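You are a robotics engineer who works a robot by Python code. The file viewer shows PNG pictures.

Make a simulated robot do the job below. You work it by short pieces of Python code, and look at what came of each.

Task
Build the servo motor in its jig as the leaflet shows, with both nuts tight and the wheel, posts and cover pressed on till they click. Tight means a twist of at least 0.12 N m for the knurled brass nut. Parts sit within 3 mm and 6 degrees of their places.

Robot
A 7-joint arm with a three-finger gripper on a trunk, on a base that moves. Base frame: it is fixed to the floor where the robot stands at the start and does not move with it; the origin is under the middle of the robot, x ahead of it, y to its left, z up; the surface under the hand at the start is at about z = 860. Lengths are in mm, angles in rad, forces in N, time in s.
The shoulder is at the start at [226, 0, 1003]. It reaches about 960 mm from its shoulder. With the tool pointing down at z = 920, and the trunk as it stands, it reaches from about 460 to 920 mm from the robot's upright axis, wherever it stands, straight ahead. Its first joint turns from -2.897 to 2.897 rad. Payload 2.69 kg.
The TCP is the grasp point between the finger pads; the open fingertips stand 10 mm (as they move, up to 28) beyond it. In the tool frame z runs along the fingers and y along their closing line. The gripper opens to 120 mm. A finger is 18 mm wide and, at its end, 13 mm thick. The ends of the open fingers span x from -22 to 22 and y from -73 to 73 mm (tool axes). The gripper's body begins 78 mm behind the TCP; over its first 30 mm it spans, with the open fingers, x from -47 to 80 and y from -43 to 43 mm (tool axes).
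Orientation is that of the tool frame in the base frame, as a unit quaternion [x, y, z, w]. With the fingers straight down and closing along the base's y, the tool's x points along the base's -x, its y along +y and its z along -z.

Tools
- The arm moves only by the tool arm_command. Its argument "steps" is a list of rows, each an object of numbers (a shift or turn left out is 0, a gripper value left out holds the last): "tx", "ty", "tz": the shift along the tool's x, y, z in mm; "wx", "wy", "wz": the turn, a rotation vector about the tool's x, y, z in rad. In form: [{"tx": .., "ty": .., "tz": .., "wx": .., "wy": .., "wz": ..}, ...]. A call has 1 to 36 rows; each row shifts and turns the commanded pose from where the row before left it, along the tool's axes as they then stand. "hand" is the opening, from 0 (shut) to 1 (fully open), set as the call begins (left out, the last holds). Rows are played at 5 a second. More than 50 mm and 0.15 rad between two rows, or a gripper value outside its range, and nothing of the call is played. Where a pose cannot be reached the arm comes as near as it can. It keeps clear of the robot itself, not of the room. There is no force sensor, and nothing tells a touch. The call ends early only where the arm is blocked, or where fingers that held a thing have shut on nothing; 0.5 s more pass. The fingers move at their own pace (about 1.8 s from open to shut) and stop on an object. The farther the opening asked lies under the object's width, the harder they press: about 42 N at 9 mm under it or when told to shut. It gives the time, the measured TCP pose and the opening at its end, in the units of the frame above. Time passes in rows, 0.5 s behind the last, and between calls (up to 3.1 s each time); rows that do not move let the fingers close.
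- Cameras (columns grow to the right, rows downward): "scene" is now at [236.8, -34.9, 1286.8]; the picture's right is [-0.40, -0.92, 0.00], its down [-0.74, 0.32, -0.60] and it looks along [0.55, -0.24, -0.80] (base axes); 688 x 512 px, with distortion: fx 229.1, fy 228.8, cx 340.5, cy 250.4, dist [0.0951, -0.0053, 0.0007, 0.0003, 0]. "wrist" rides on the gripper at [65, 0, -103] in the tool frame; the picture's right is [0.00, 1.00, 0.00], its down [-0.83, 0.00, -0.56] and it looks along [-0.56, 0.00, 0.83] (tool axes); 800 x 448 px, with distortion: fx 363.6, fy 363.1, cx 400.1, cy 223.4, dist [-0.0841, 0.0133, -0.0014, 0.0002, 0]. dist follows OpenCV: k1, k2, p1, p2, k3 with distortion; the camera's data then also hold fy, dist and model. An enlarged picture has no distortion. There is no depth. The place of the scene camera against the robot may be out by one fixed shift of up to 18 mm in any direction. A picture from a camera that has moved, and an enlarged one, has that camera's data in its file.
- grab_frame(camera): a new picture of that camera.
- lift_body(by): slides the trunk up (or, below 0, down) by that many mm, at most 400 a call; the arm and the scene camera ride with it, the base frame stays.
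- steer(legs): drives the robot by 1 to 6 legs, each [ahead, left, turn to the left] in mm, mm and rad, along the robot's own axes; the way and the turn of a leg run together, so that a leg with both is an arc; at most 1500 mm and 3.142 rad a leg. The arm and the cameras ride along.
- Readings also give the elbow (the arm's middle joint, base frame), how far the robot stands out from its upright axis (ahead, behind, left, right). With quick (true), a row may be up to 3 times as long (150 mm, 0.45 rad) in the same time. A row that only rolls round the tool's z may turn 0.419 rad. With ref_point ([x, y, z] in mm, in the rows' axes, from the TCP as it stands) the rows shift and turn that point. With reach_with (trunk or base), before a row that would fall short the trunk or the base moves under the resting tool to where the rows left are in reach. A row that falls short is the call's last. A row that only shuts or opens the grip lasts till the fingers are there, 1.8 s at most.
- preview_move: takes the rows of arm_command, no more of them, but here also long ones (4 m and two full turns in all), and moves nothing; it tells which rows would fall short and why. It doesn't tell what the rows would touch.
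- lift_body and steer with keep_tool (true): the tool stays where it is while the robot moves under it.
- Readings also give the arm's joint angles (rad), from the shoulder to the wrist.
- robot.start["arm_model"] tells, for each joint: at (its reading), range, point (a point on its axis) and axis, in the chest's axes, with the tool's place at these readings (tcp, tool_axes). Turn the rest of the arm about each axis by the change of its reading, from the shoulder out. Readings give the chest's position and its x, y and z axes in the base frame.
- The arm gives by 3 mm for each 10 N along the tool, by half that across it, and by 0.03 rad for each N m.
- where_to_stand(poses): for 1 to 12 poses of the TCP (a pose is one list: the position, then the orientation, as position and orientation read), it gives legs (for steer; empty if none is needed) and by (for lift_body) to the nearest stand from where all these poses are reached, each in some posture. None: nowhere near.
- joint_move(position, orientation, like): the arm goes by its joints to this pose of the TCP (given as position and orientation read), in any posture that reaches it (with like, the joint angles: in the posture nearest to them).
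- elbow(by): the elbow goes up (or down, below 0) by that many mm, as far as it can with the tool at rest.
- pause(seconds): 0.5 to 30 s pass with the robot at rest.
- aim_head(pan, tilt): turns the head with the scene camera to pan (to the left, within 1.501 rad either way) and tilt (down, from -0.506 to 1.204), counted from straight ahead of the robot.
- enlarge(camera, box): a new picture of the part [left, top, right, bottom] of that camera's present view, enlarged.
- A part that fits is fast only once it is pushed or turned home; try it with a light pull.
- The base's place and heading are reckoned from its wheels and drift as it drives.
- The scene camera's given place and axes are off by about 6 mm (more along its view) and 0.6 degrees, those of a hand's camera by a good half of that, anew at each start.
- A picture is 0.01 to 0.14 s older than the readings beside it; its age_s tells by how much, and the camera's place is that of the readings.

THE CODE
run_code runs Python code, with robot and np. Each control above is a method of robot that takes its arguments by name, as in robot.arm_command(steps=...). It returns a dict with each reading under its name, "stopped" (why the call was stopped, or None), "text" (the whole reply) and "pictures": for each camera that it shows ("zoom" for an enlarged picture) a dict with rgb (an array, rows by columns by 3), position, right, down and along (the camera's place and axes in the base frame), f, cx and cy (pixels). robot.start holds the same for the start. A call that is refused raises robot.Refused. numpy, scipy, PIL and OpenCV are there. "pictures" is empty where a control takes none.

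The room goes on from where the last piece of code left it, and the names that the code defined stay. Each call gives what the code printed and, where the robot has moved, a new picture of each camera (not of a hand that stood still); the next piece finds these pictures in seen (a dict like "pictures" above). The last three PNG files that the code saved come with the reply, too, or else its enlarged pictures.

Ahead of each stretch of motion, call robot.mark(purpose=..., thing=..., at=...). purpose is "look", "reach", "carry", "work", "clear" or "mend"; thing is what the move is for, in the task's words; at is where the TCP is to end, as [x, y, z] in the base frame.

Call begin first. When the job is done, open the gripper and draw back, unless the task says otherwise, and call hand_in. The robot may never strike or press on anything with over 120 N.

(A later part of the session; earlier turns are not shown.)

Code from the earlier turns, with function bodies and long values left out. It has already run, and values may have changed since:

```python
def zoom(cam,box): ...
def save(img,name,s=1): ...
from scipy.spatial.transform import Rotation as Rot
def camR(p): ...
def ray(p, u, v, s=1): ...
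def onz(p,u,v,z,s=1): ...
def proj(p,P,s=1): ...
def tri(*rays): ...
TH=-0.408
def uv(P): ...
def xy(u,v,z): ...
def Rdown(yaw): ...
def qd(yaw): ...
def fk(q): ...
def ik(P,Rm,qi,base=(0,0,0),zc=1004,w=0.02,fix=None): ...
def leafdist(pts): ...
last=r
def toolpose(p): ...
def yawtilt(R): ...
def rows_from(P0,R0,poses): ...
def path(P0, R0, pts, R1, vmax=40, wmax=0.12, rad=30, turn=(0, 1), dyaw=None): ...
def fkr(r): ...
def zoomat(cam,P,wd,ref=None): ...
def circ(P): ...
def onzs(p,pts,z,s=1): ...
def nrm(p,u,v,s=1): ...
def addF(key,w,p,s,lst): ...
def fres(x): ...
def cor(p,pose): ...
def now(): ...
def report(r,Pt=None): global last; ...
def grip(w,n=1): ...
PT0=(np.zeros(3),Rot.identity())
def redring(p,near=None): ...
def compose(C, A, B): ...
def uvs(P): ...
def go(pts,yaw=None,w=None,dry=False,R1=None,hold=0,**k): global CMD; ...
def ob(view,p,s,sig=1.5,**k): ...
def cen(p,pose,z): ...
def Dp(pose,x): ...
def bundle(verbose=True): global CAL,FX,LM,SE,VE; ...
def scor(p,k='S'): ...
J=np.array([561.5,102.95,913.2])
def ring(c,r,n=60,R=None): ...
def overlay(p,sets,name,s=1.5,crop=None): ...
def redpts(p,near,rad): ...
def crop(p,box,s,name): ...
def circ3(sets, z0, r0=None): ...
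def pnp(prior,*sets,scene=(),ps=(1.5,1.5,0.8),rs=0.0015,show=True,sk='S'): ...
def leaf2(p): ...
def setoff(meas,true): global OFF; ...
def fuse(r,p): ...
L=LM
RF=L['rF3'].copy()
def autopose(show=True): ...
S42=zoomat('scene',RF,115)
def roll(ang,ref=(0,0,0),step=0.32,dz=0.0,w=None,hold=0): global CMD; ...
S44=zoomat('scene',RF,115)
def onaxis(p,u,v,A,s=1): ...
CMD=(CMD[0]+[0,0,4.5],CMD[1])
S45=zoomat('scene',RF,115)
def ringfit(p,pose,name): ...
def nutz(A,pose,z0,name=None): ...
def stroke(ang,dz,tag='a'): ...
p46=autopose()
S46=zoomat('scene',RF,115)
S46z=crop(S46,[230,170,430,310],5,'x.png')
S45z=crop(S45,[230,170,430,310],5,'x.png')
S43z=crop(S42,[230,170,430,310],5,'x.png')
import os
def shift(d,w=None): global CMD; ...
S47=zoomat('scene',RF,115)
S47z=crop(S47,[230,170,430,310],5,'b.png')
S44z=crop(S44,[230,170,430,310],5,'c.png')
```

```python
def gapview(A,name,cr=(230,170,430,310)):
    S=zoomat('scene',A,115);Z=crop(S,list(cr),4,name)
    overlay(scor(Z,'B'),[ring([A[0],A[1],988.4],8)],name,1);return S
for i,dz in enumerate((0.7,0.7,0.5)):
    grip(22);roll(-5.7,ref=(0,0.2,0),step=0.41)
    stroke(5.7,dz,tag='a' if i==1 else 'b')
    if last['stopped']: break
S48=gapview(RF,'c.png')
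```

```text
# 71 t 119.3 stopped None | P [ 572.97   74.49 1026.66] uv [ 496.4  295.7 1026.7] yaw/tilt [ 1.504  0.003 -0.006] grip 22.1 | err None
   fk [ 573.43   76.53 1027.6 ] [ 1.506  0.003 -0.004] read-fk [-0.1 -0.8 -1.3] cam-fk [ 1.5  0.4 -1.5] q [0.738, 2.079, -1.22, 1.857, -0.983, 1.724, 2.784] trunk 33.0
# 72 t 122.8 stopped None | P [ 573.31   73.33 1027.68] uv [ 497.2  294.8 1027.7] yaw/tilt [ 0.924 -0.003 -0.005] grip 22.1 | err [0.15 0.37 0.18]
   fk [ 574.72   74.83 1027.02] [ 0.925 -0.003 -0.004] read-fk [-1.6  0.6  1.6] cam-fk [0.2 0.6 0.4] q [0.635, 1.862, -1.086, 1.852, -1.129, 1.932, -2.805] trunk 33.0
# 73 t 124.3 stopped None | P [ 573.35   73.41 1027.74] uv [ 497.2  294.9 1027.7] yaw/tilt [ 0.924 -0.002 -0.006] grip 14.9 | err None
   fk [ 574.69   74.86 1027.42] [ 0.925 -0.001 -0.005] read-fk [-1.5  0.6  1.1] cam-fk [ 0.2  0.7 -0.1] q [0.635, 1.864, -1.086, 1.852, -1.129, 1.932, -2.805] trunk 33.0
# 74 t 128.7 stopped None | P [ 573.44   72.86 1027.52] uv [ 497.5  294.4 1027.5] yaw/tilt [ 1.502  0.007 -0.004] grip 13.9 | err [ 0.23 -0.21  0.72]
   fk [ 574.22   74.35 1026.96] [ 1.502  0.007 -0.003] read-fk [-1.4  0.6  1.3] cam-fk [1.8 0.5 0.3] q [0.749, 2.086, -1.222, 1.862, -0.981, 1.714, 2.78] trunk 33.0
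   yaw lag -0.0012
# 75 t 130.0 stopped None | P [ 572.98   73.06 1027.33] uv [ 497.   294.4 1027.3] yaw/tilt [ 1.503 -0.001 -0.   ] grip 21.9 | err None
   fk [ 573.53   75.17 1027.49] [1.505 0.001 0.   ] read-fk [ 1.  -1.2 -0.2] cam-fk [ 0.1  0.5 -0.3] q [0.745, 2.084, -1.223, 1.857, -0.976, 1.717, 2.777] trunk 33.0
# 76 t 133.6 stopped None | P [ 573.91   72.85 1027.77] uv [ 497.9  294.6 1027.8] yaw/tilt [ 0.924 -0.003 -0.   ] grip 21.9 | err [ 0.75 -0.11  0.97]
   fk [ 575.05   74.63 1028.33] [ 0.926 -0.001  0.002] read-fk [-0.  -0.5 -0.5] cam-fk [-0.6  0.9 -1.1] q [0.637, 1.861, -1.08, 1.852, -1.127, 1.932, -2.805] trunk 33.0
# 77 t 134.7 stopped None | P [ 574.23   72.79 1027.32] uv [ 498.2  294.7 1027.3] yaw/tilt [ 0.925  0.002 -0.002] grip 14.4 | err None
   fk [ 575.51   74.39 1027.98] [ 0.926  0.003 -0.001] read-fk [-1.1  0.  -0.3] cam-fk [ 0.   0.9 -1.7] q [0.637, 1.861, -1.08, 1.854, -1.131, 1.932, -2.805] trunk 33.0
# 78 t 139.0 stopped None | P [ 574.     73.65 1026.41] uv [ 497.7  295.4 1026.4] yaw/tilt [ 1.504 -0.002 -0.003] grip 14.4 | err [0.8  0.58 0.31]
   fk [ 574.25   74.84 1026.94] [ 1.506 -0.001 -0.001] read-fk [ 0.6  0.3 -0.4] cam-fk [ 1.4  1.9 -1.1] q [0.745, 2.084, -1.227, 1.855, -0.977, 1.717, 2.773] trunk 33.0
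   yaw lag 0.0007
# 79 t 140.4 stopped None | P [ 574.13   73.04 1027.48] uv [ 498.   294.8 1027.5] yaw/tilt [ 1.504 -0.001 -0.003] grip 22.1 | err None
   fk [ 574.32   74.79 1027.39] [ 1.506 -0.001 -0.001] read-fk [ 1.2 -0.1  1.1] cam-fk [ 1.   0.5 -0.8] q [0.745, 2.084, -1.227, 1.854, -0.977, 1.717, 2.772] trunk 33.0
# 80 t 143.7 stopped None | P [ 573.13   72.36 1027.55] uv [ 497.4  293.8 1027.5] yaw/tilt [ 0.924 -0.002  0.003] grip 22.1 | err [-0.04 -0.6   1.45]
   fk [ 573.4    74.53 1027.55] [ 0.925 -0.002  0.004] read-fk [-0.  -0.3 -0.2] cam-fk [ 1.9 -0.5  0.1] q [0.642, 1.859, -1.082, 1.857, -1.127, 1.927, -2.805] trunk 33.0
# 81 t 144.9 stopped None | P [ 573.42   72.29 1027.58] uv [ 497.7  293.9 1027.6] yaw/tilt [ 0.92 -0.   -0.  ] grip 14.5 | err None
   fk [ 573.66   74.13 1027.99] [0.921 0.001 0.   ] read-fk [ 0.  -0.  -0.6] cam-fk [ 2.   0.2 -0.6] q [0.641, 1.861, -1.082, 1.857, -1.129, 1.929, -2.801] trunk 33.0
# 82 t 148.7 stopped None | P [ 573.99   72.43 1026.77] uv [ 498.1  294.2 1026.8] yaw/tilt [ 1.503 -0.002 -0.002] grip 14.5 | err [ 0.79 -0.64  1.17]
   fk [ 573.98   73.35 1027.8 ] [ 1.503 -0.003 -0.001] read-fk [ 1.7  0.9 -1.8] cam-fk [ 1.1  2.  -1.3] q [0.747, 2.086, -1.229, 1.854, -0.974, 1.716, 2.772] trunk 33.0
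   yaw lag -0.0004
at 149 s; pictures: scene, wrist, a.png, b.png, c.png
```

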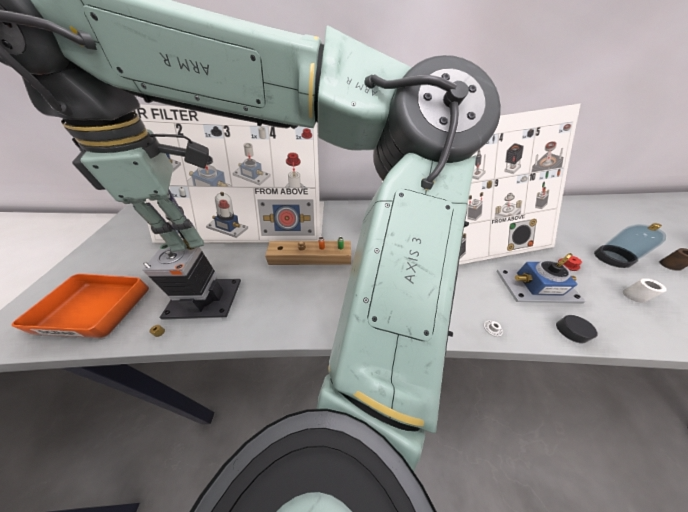

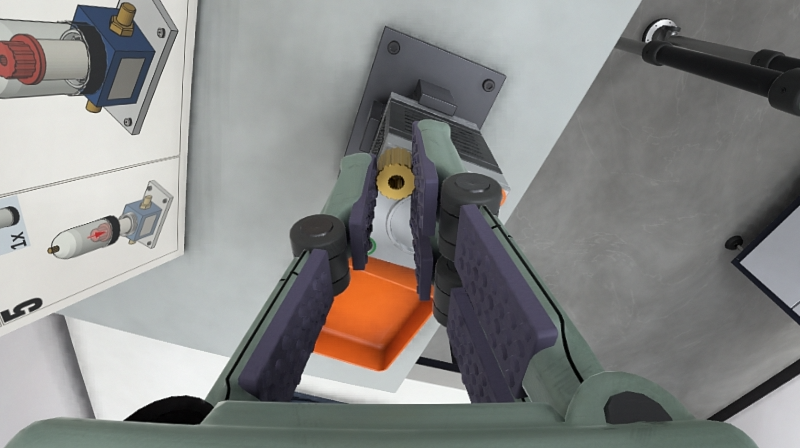

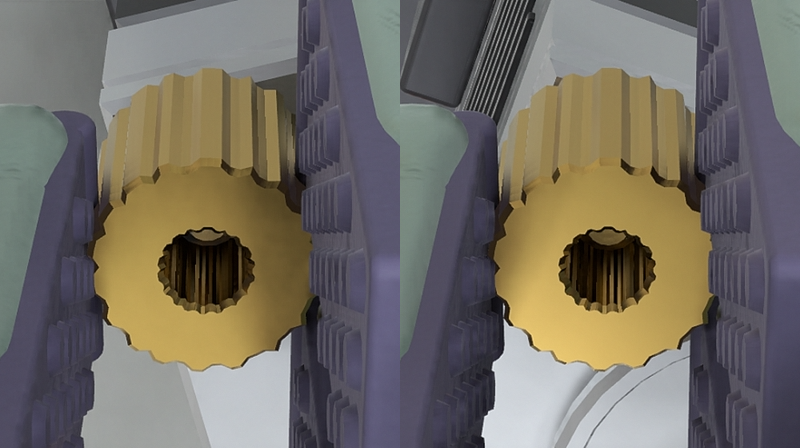

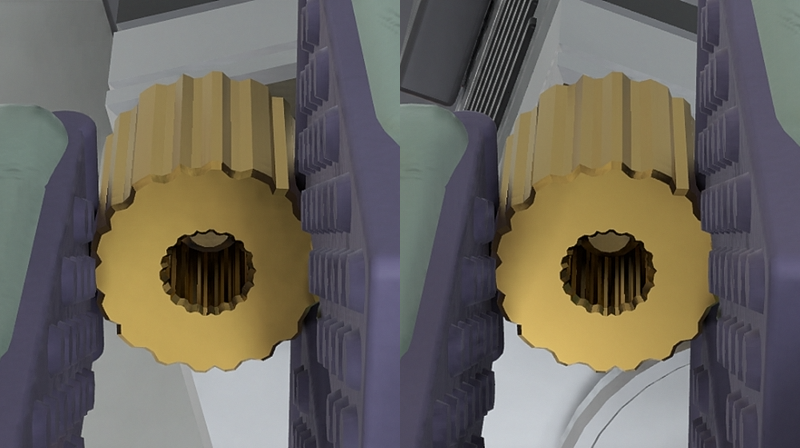

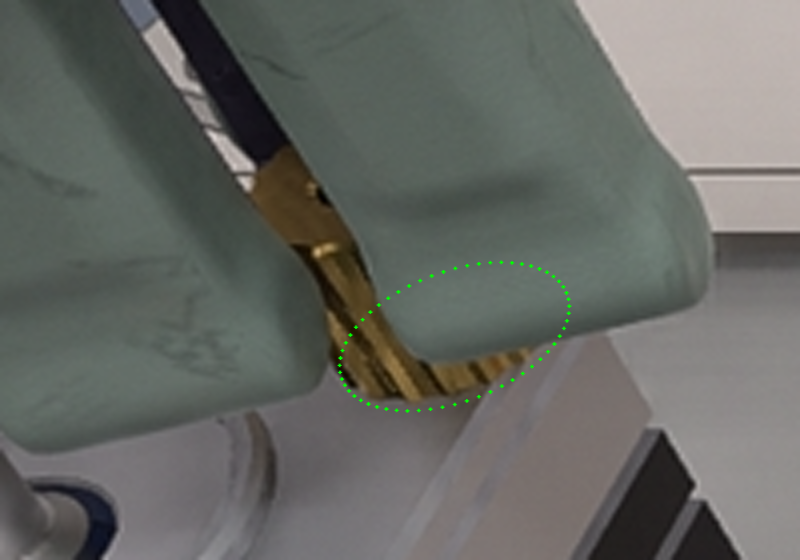

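```python
grip(22);roll(-5.7,ref=(0,0.2,0),step=0.41,dz=1.0)
stroke(5.7,0.6,tag='a')
S49=gapview(RF,'c.png')
```

```text
# 83 t 149.2 stopped None | P [ 574.1    72.73 1026.82] uv [ 498.1  294.5 1026.8] yaw/tilt [ 1.503 -0.002 -0.001] grip 22.5 | err None
   fk [ 574.25   73.95 1027.92] [ 1.503 -0.002 -0.   ] read-fk [ 1.5  0.6 -1.9] cam-fk [ 0.9  1.5 -1.4] q [0.747, 2.087, -1.229, 1.854, -0.974, 1.714, 2.772] trunk 33.0
# 84 t 152.6 stopped None | P [ 574.03   72.81 1026.07] uv [ 498.   294.6 1026.1] yaw/tilt [ 0.923 -0.002  0.002] grip 22.5 | err [ 0.87 -0.15  1.47]
   fk [ 574.37   73.74 1027.03] [ 0.924 -0.001  0.003] read-fk [ 0.8  1.4 -1.9] cam-fk [ 0.9  1.5 -0.9] q [0.641, 1.857, -1.084, 1.857, -1.131, 1.927, -2.805] trunk 33.0
# 85 t 153.7 stopped None | P [ 574.13   72.8  1025.85] uv [ 498.1  294.6 1025.9] yaw/tilt [0.923 0.001 0.001] grip 14.7 | err None
   fk [ 574.55   74.08 1026.89] [0.925 0.002 0.003] read-fk [ 0.8  0.8 -1.8] cam-fk [ 0.8  1.  -1.3] q [0.641, 1.857, -1.084, 1.859, -1.133, 1.925, -2.805] trunk 33.0
# 86 t 157.6 stopped None | P [ 572.46   72.39 1026.05] uv [ 496.7  293.6 1026. ] yaw/tilt [ 1.509  0.002 -0.004] grip 14.0 | err [-0.74 -0.67  2.05]
   fk [ 573.12   73.45 1027.83] [ 1.509  0.002 -0.004] read-fk [ 0.1  0.4 -2.8] cam-fk [ 0.7  2.1 -2.5] q [0.747, 2.084, -1.223, 1.859, -0.979, 1.719, 2.772] trunk 33.0
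   yaw lag 0.0054
at 158 s; pictures: scene, wrist, a.png, c.png
```

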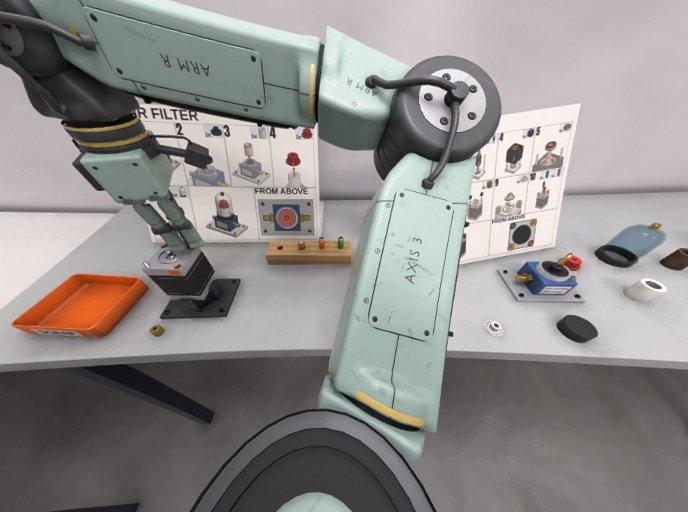

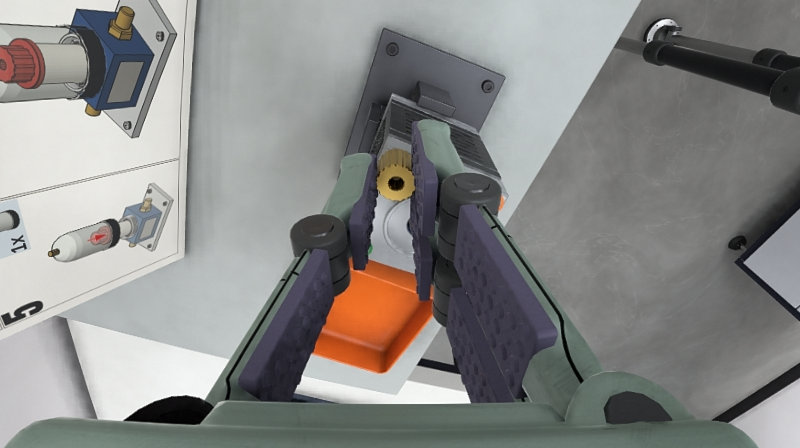

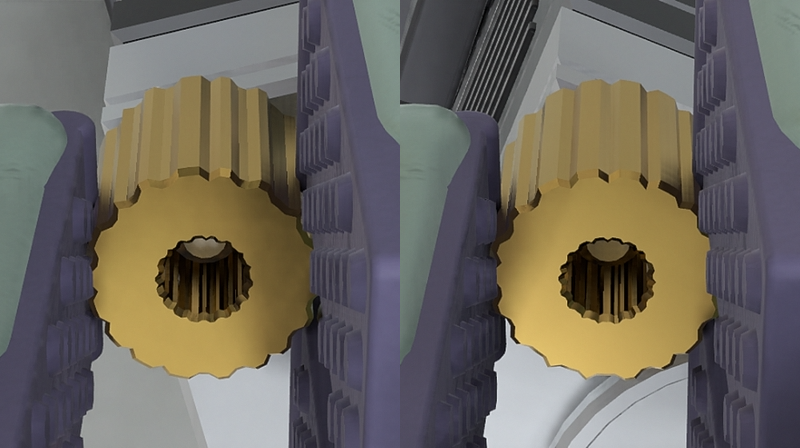

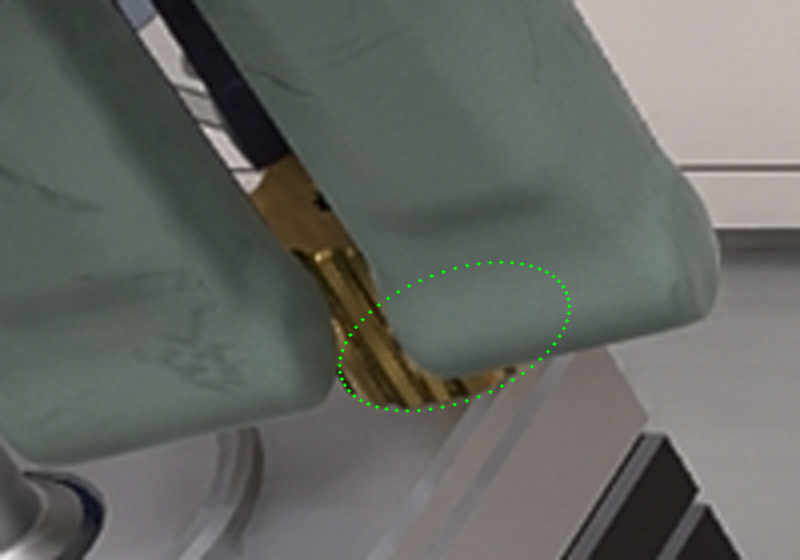

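```python
a=zoom('wrist',[325,135,465,213])['rgb']
Sa=zoomat('scene',J+[0,0,55],125);save(Sa['rgb'],'b.png',1.5)
P,R=roll(0.17,ref=(0,0.2,0),step=0.06)
print('   yaw lag',round(float((R*CMD[1].inv()).as_rotvec()[2]),4))
b=zoom('wrist',[325,135,465,213])['rgb']
save(np.hstack([a[:,200:600],b[:,200:600]]),'a.png',1.5)
Sb=zoomat('scene',J+[0,0,55],125);save(Sb['rgb'],'c.png',1.5)
```

```text
# 87 t 158.8 stopped None | P [ 572.26   71.49 1025.42] uv [ 496.9  292.7 1025.4] yaw/tilt [ 1.345 -0.    -0.006] grip 14.5 | err [-0.94 -1.55  1.42]
   fk [ 573.24   73.15 1026.1 ] [ 1.346  0.001 -0.005] read-fk [-0.1  0.2 -1.1] cam-fk [-0.   0.4 -0.9] q [0.737, 2.058, -1.211, 1.861, -0.997, 1.74, 2.95] trunk 33.0
   yaw lag 0.0121
at 159 s; pictures: scene, wrist, b.png, a.png, c.png
```

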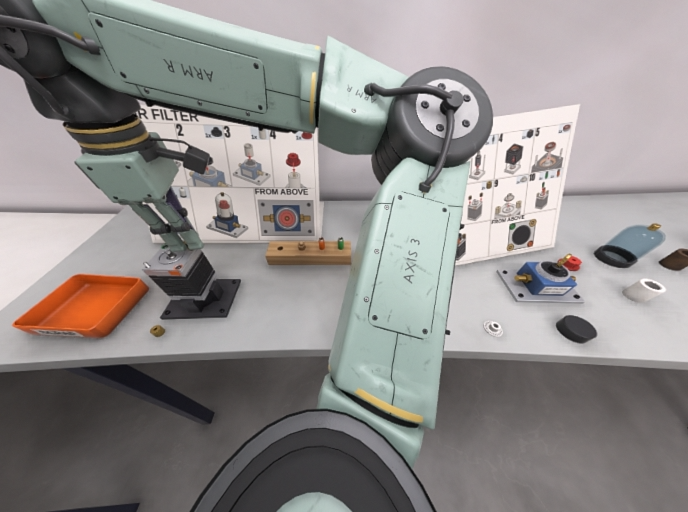

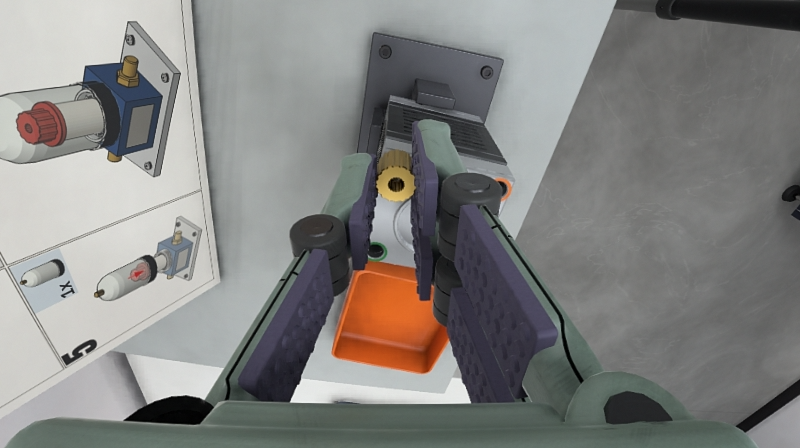

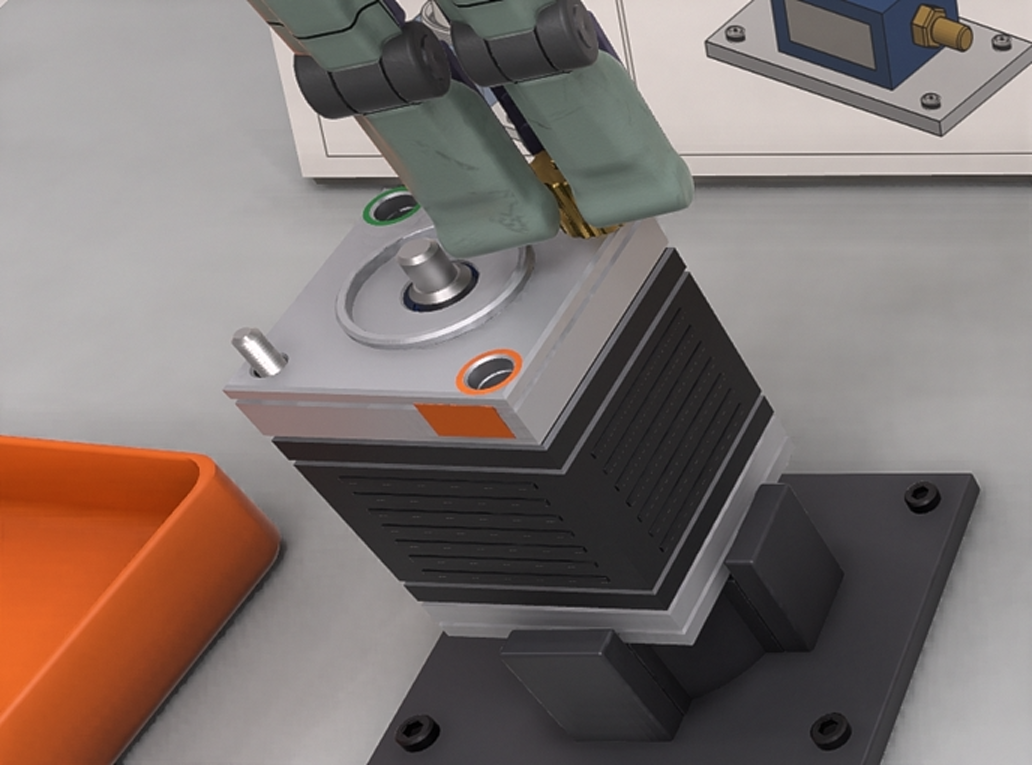

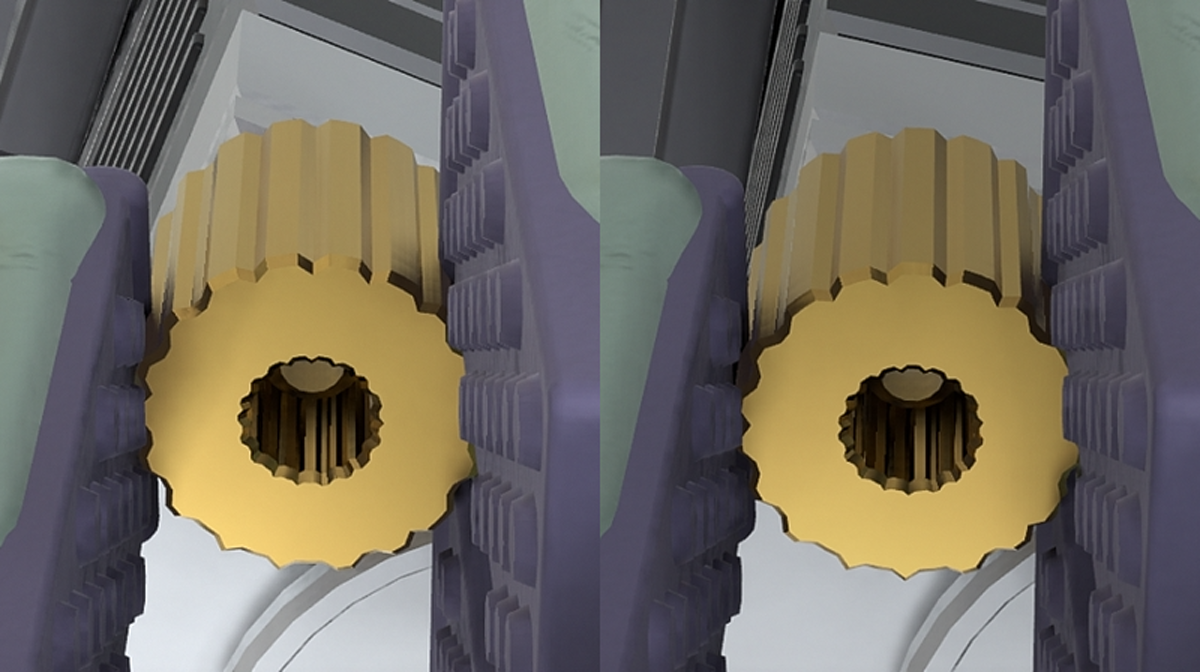

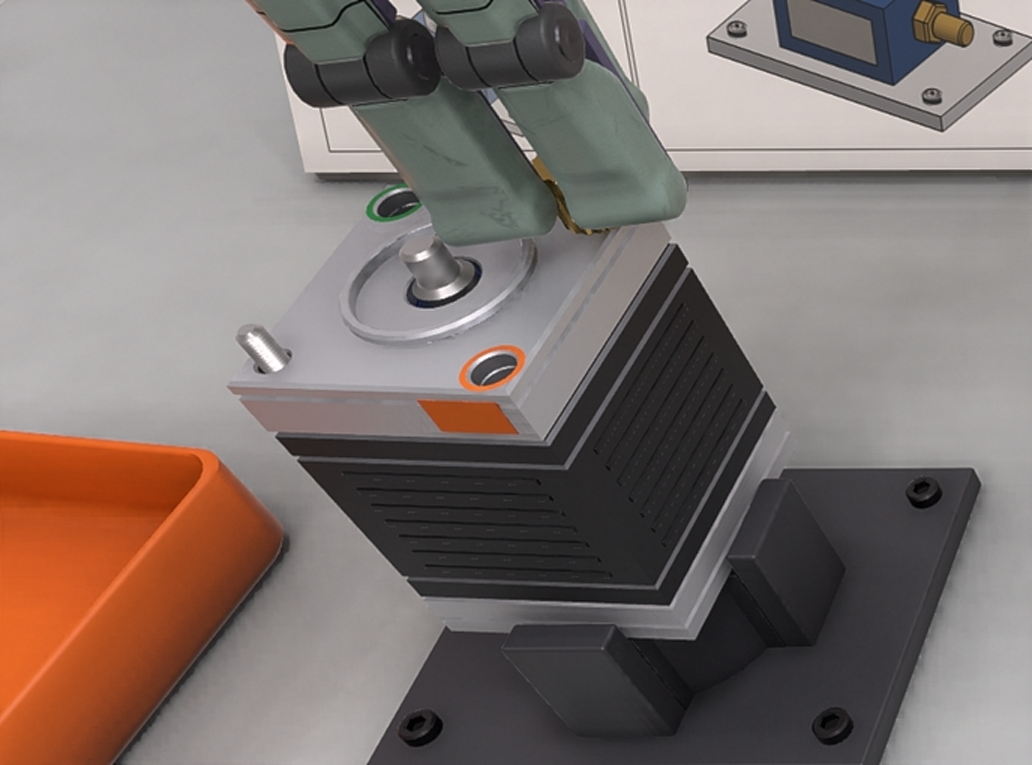

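```python
ps=now();Sg=zoomat('scene',ps[0]+[0,0,85],190)
def box(x0,x1,y0,y1,z0,z1,n=14):
    P=[]
    for t in np.linspace(0,1,n):
        for a in(0,1):
            for b in(0,1):
                P+=[[x0+(x1-x0)*t,(y0,y1)[a],(z0,z1)[b]],[(x0,x1)[a],y0+(y1-y0)*t,(z0,z1)[b]],[(x0,x1)[a],(y0,y1)[b],z0+(z1-z0)*t]]
    return np.array(P,float)
overlay(scor(Sg,'B'),[ps[0]+ps[1].apply(box(-30,30,-43,43,-78,-125)),ps[0]+ps[1].apply(box(-47,-30,-15,15,-85,-120)),ps[0]+ps[1].apply(box(52,80,-13,13,-92,-120))],'a.png',1.8)
print(uv(L['nut1']),uv(L['gNL']))
```

```text
[403.554 364.82  874.989] [445.624 346.092 912.993]
at 159 s; pictures: a.png
```

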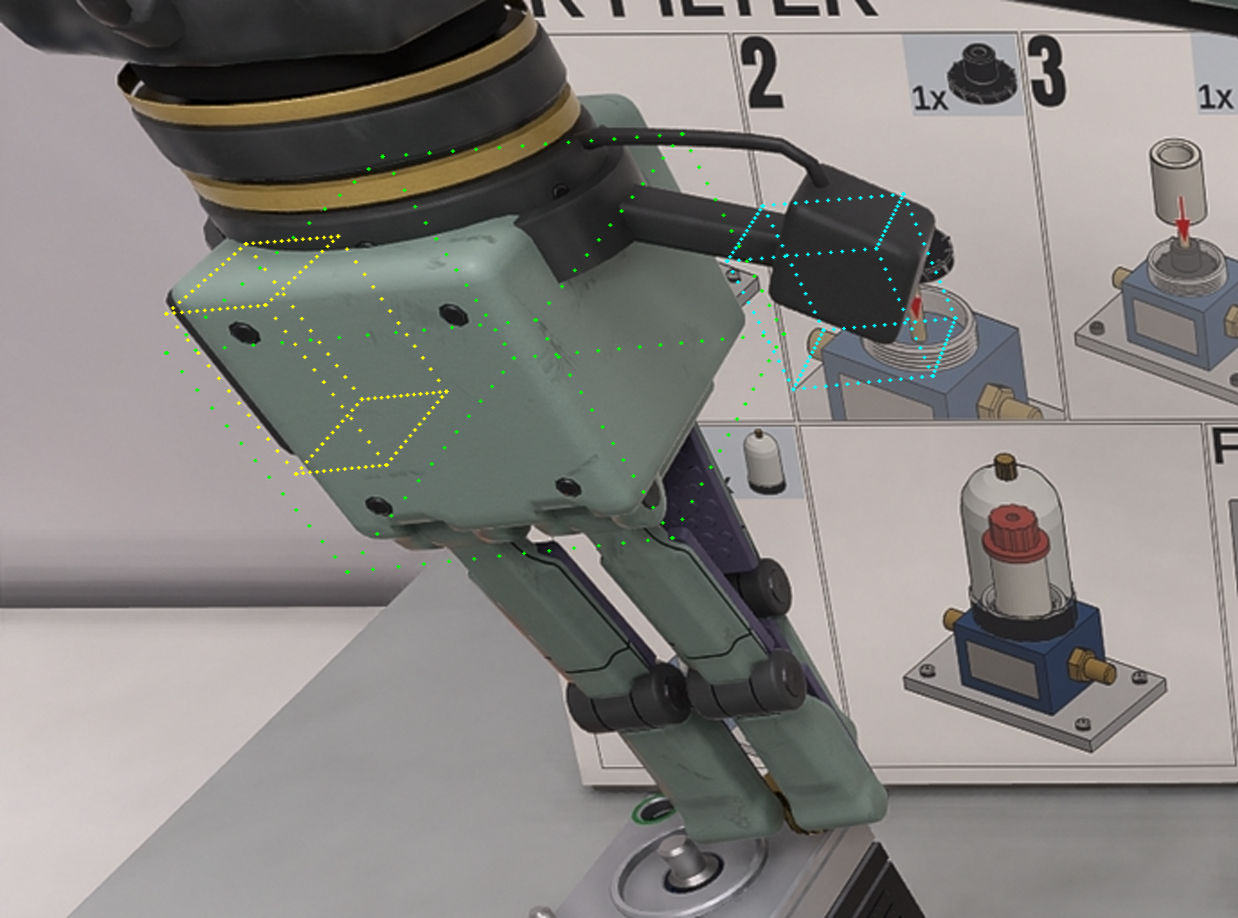

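```python
def goq(pts,dyaw,w=None,vmax=30,wmax=0.33,rad=25,turn=(0,1)):
    # like go, with a long turn about the vertical on the way
    global CMD
    P0,R0=CMD;k=abs(dyaw)/1.0
    ps=path(P0,R0,pts,Rot.from_euler('z',np.sign(dyaw))*R0,vmax=vmax,wmax=wmax/k,rad=rad,turn=turn)
    ps=[(P,Rot.from_euler('z',(R*R0.inv()).as_rotvec()[2]*k)*R0) for P,R in ps];rows=rows_from(P0,R0,ps)
    pv=robot.preview_move(steps=rows)['text']
    if 'every row is in reach' not in pv: print('NOT MOVED',len(rows),pv);return
    kw={} if w is None else dict(hand=float(w)/120)
    if max(abs(r['wz']) for r in rows)>0.148: kw['quick']=True
    r=robot.arm_command(steps=rows,**kw);CMD=ps[-1]
    if r['stopped'] or 'short' in r['text']: print(r['text'])
    print(len(rows),'rows');return report(r,CMD[0])
robot.mark(purpose='clear',thing='first knurled brass nut',at=[574,74,1055])
grip(26)
N1=L['nut1'].copy()
robot.mark(purpose='reach',thing='second knurled brass nut',at=[float(N1[0]),float(N1[1]),896])
y0=yawtilt(CMD[1])[0]-2*np.pi;YN=TH+0.12-np.pi;P=CMD[0]
goq([[P[0],P[1],1058],[N1[0],N1[1],1058],[N1[0],N1[1],932]],YN-y0,wmax=0.145,rad=22,turn=(0.08,0.8))
ps50=now();W50=zoomat('wrist',N1,200,cor(robot.grab_frame(camera='wrist')['pictures']['wrist'],ps50));save(W50['rgb'],'a.png',1.5)
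S50=zoomat('scene',N1+[20,-30,95],190);save(S50['rgb'],'b.png',1.8)
```

```text
# 88 t 159.6 stopped None | P [ 573.81   72.83 1025.91] uv [ 497.8  294.5 1025.9] yaw/tilt [ 1.335 -0.    -0.007] grip 26.6 | err None
   fk [ 574.59   73.82 1026.03] [ 1.335  0.001 -0.005] read-fk [0.1 1.9 0.5] cam-fk [ 0.3  0.8 -0.8] q [0.735, 2.061, -1.215, 1.857, -0.997, 1.738, 2.958] trunk 33.0
17 rows
# 89 t 163.5 stopped None | P [515.23 174.2  932.75] uv [403.8 364.3 932.7] yaw/tilt [ 2.853  0.002 -0.005] grip 26.6 | err [ 0.05 -0.56  0.75]
   fk [516.12 176.38 932.71] [ 2.853  0.    -0.006] read-fk [-0.9 -1.3  0.4] cam-fk [ 0.3 -0.  -0.3] q [0.447, 1.824, -1.257, 2.061, -1.197, 1.723, 1.862] trunk 33.0
at 163 s; pictures: scene, wrist, a.png, b.png
```

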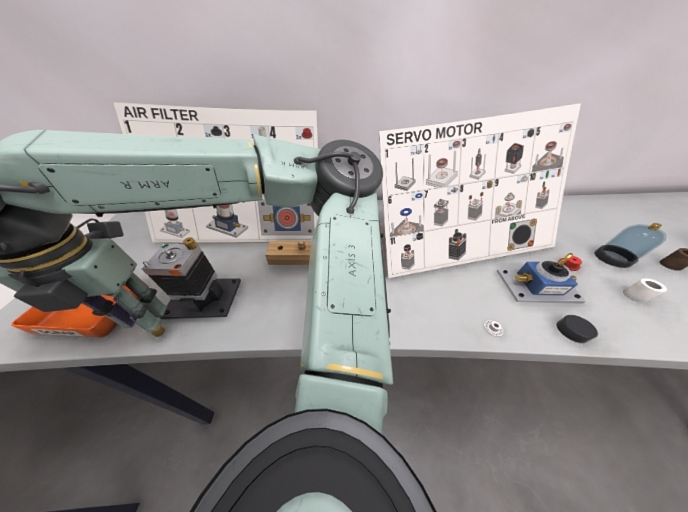

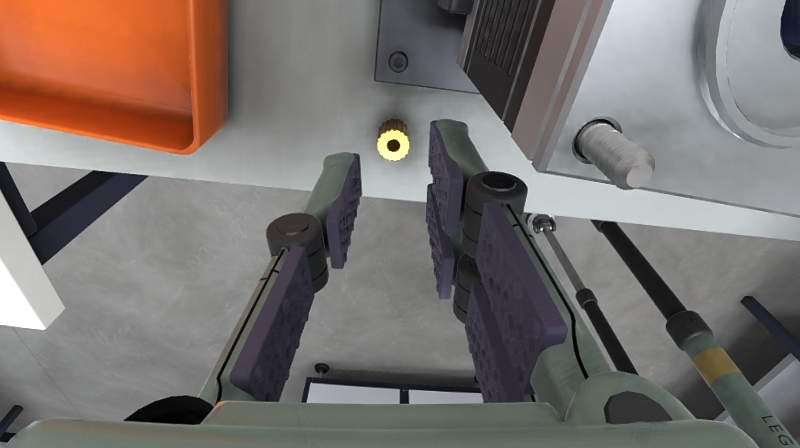

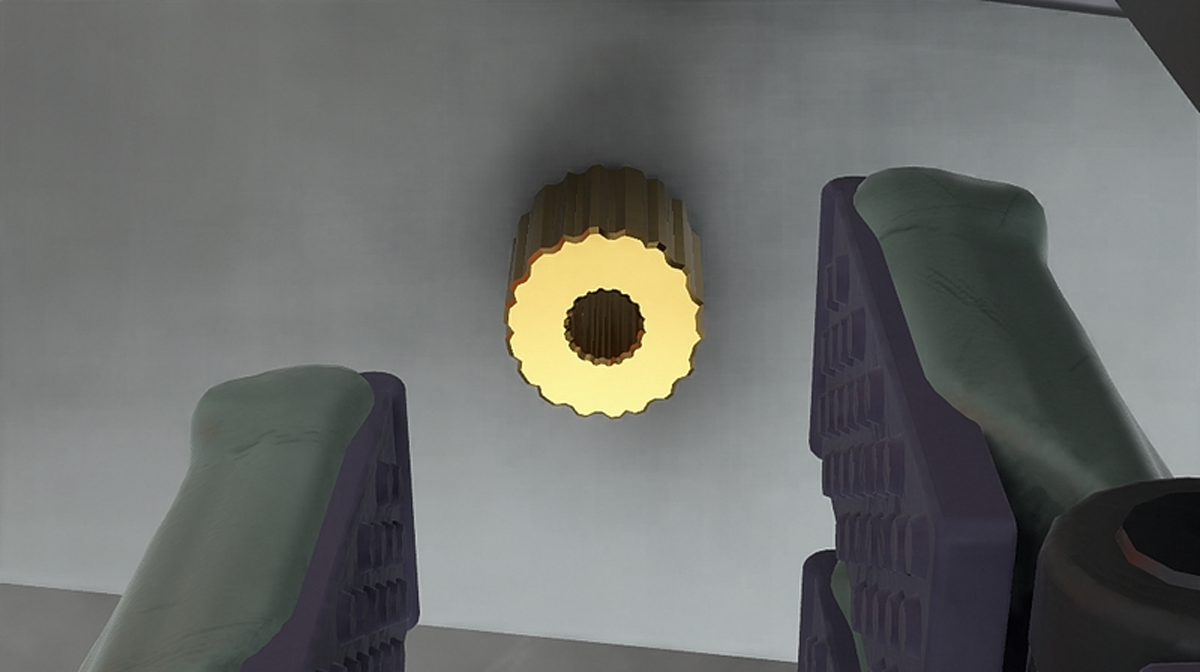

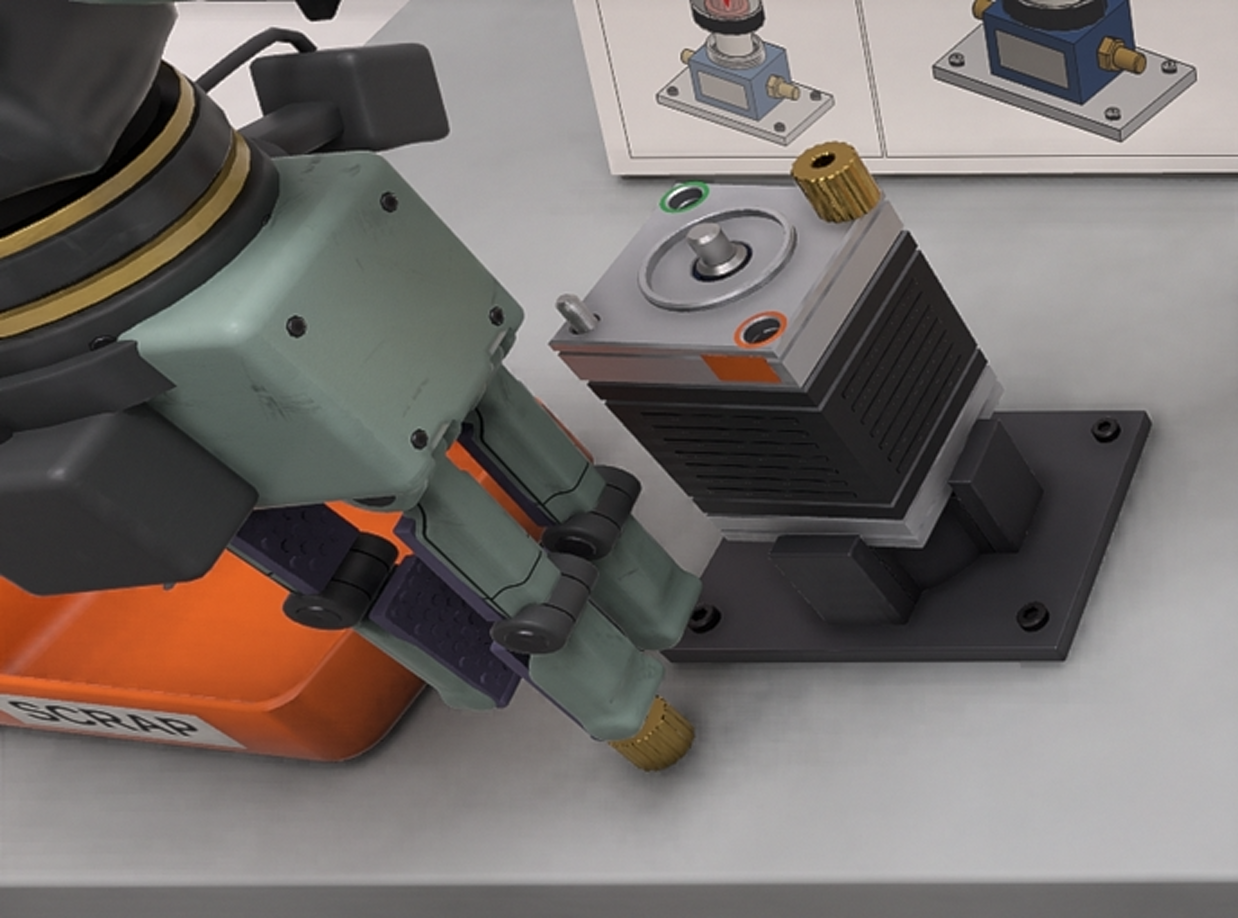

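```python
wf=cor(seen['wrist'],ps50);intool=lambda P,ps:ps[1].inv().apply(P-ps[0]).round(1)
print('cap corner',intool(onz(wf,534,169,988),ps50),'rod',intool(onz(wf,640,177,998.3),ps50),onz(wf,640,177,998.3),'cap edge',intool(onz(wf,800,218,988),ps50),intool(onz(wf,604,0,988),ps50),'bNL',onz(wf,398,62,871),L['bNL'])
n=onz(cor(W50,ps50),604,327,875,1.5);print('nut',n)
sc=scor(S50,'B')
for k,q,z in [('bFR',(1104,426),871),('bNR',(1032,612),871),('rN3',(566,299),998.3),('rot3',(704,233),999.3),('mO',(762,329),988.45),('mG',(684,197),988.45),('rF3',(823,160),1003.4)]: print(k,onz(sc,*q,z,1.8),L[k])
```

```text
cap corner [ 42.5  21.4 -55. ] rod [ 46.5  30.1 -65.3] [551.107 132.487 998.3  ] cap edge [ 34.   70.7 -54.8] [ 64.   25.6 -54.9] bNL [550.051 162.104 871.   ] [549.231 162.163 870.68 ]
nut [516.108 174.446 875.   ]
bFR [574.314  43.01  871.   ] [574.19   42.996 870.662]
bNR [510.189  70.18  871.   ] [509.832  70.649 870.691]
rN3 [551.954 133.11  998.3  ] [550.092 132.59  998.267]
rot3 [562.477 102.49  999.3  ] [561.421 102.763 999.305]
mO [532.86   92.693 988.45 ] [532.436  91.187 988.306]
mG [594.039 114.237 988.45 ] [592.404 114.589 988.629]
rF3 [ 574.79    72.854 1003.4  ] [573.401  72.644 998.282]
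at 163 s; pictures: none, as the robot has not moved
```

```python
d=n-ps50[0]-ps50[1].apply([0,0,22])
go([CMD[0]+[d[0],d[1],-15],CMD[0]+[d[0],d[1],895.3-ps50[0][2]]],vmax=12,rad=4)
grip(6)
ps51=now();W51=zoom('wrist',[325,135,465,213]);save(W51['rgb'],'c.png',1.5)
assert 12.5<last['grip_width']<16.5
RN=np.array([551.3,132.9,998.3])
robot.mark(purpose='carry',thing='second knurled brass nut',at=[551.3,132.9,1029])
P=CMD[0]
goq([[P[0],P[1],1054],[RN[0],RN[1],1054],[RN[0],RN[1],1040]],0.85-YN,wmax=0.36,rad=18,turn=(0.3,0.97))
ps52=now();W52=zoom('wrist',[190,0,610,235]);save(W52['rgb'],'a.png',1.5)
S52=zoomat('scene',J+[0,0,85],115);save(S52['rgb'],'b.png',1.8)
```

```text
# 90 t 164.9 stopped None | P [515.79 174.41 897.32] uv [404.2 364.7 897.3] yaw/tilt [ 2.853  0.001 -0.005] grip 26.6 | err [-0.22 -0.71  2.76]
   fk [516.27 176.19 896.96] [ 2.853 -0.001 -0.005] read-fk [-0.6  0.1  0. ] cam-fk [ 1.2 -0.2  1. ] q [0.454, 1.785, -1.326, 2.103, -1.26, 1.672, 1.871] trunk 33.0
# 91 t 166.1 stopped None | P [515.76 174.56 896.95] uv [404.2 364.9 897. ] yaw/tilt [ 2.853  0.001 -0.004] grip 14.8 | err None
   fk [516.   176.67 896.56] [ 2.854  0.    -0.003] read-fk [-0.2 -0.4  0. ] cam-fk [ 1.6 -0.7  1.1] q [0.454, 1.784, -1.326, 2.105, -1.262, 1.67, 1.871] trunk 33.0
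20 rows
# 92 t 170.4 stopped None | P [ 552.71  131.72 1042.69] uv [ 455.1  340.2 1042.7] yaw/tilt [ 0.852  0.    -0.006] grip 14.8 | err [ 1.41 -1.18  2.69]
   fk [ 552.87  134.38 1042.44] [ 0.853  0.002 -0.006] read-fk [ 0.8 -1.   0.7] cam-fk [ 1.1 -1.5  0.1] q [0.496, 1.913, -1.08, 1.829, -1.089, 1.927, -2.597] trunk 33.0
at 170 s; pictures: scene, wrist, c.png, a.png, b.png
```

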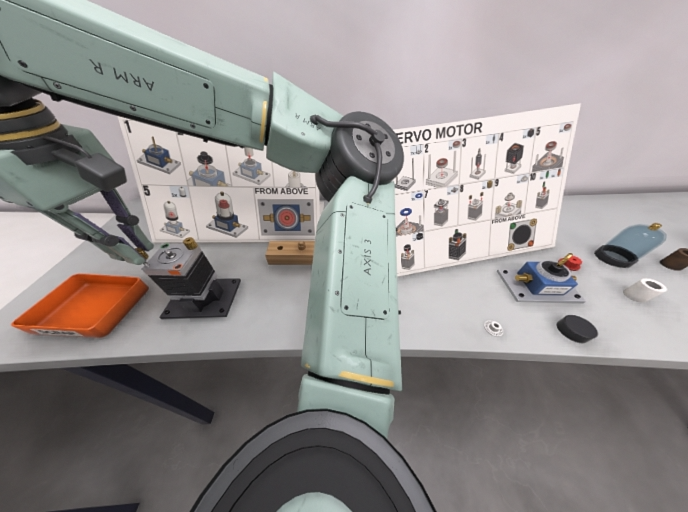

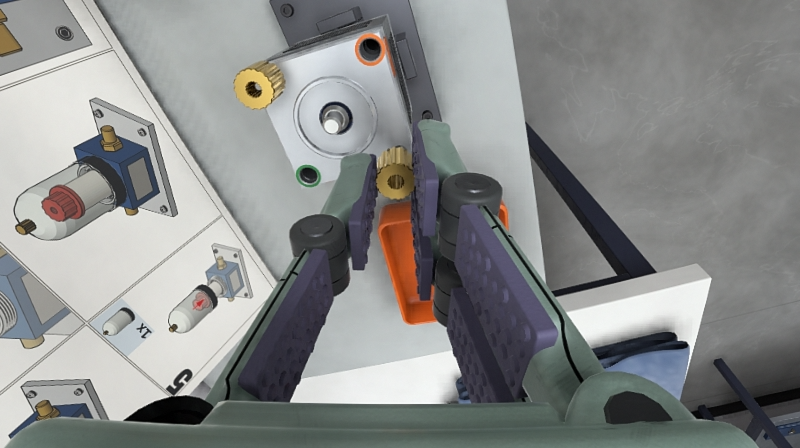

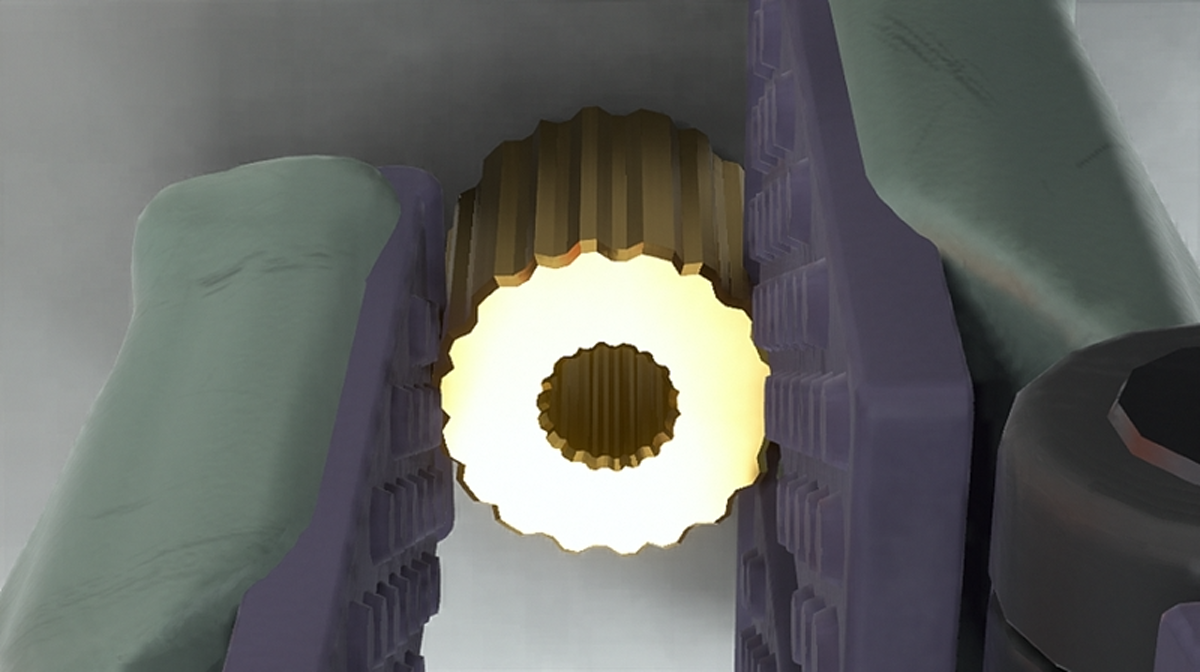

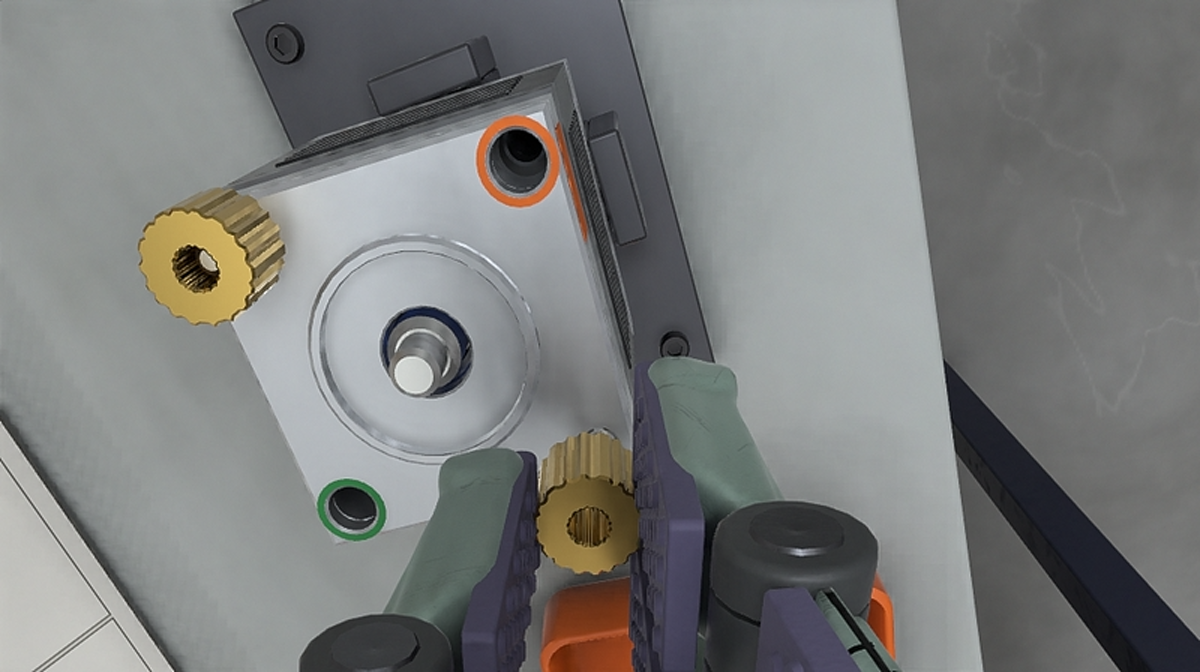

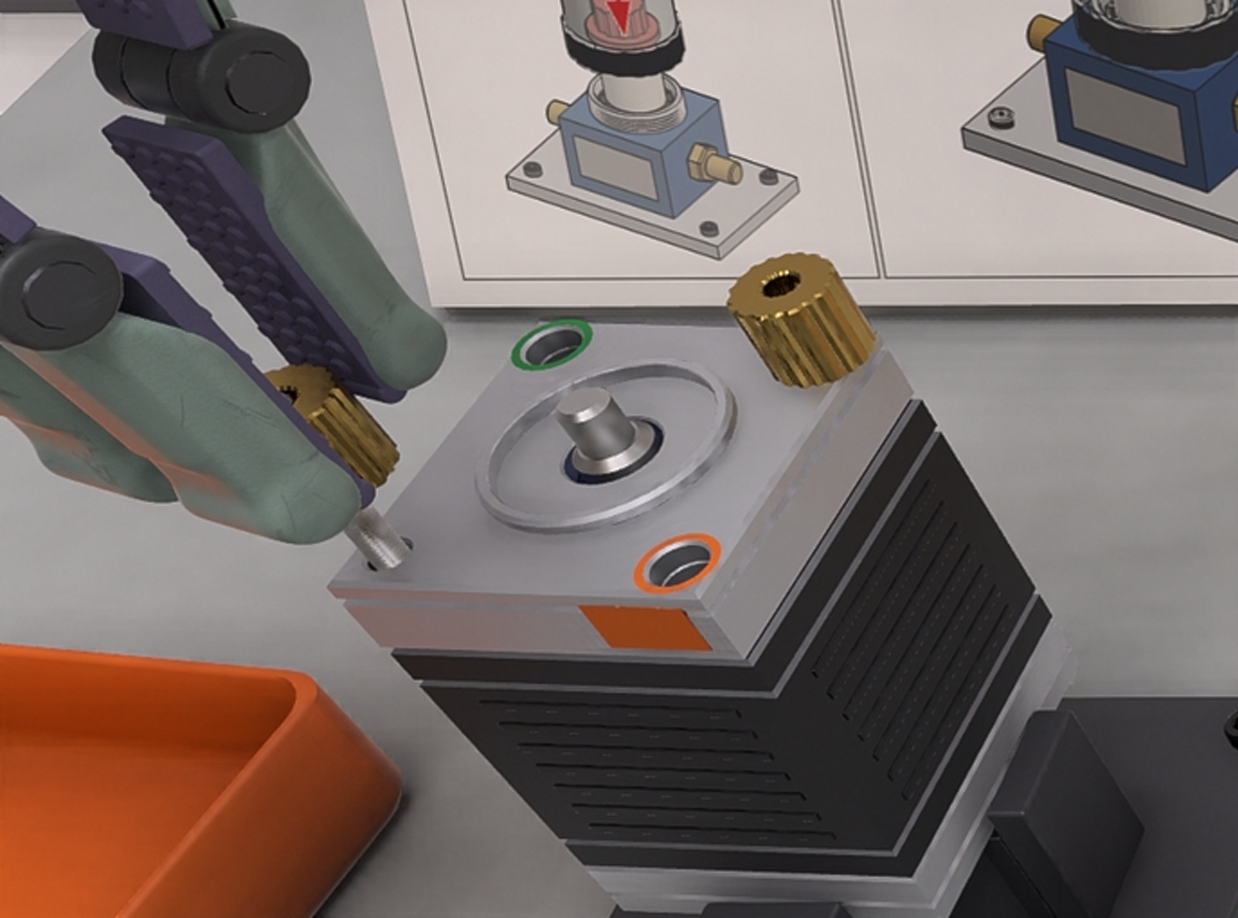

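```python
p52=pnp(ps52,(W52,1.5,dict(bFR=(282,45),bNL=(675,346))));w=cor(W52,p52)
O_=onz(w,517,161,988.45,1.5);G_=onz(w,351,509,988.45,1.5);F_=onz(w,195,268,1003.4,1.5);Sh=onz(w,413,375,999.3,1.5);Cc=(O_+G_)/2
h=(G_-O_)/2;Nh=Cc+np.array([-h[1],h[0],0]);Fh=2*Cc-Nh
print('O',O_,'G',G_,np.linalg.norm(O_-G_),'centre',Cc,'yaw',np.arctan2(h[1],h[0])-np.pi/4,'N hole',Nh,'F hole',Fh,'F nut',F_,'shaft',Sh)
sc=scor(S52,'B');So=onz(sc,678,562,988.45,1.8);Sg_=onz(sc,552,345,988.45,1.8);print('scene',So,Sg_,onz(sc,781,284,1003.4,1.8),onz(sc,580,402,999.3,1.8))
s0=scor(S50,'B');rel=onz(s0,566,299,998.3,1.8)-(onz(s0,762,329,988.45,1.8)+onz(s0,684,197,988.45,1.8))/2;print('rod by scene',Cc+rel)
W52n=zoom('wrist',[325,125,465,203]);save(W52n['rgb'],'a.png',1.5)
nt=onz(cor(W51,PT0),608,406,22,1.5);print('nut in tool',nt,onz(cor(W51,PT0),600,106,37,1.5),onz(cor(W52,PT0),589,526,22,1.5))
nb=p52[0]+p52[1].apply([nt[0],nt[1],37]);print('nut bottom',nb)
```

```text
pnp [ 552.38  131.62 1043.09] [ 0.851  0.    -0.006] res [ 0.3 -1.2 -0.3  1.8]
O [531.738  92.723 988.45 ] G [592.669 113.761 988.45 ] 64.46040044660114 centre [562.203 103.242 988.45 ] yaw -0.4529430935464944 N hole [551.684 133.707 988.45 ] F hole [572.722  72.776 988.45 ] F nut [ 572.661   72.263 1003.4  ] shaft [562.487 103.104 999.3  ]
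scene [532.913  93.04  988.45 ] [593.74 114.2  988.45] [ 574.509   72.86  1003.4  ] [563.089 103.207 999.3  ]
rod by scene [550.708 132.887 998.3  ]
nut in tool [ 0.205  0.721 22.   ] [ 8.336  0.242 37.   ] [ 0.336  0.682 22.   ]
nut bottom [ 551.703  131.708 1006.093]
at 170 s; pictures: a.png
```

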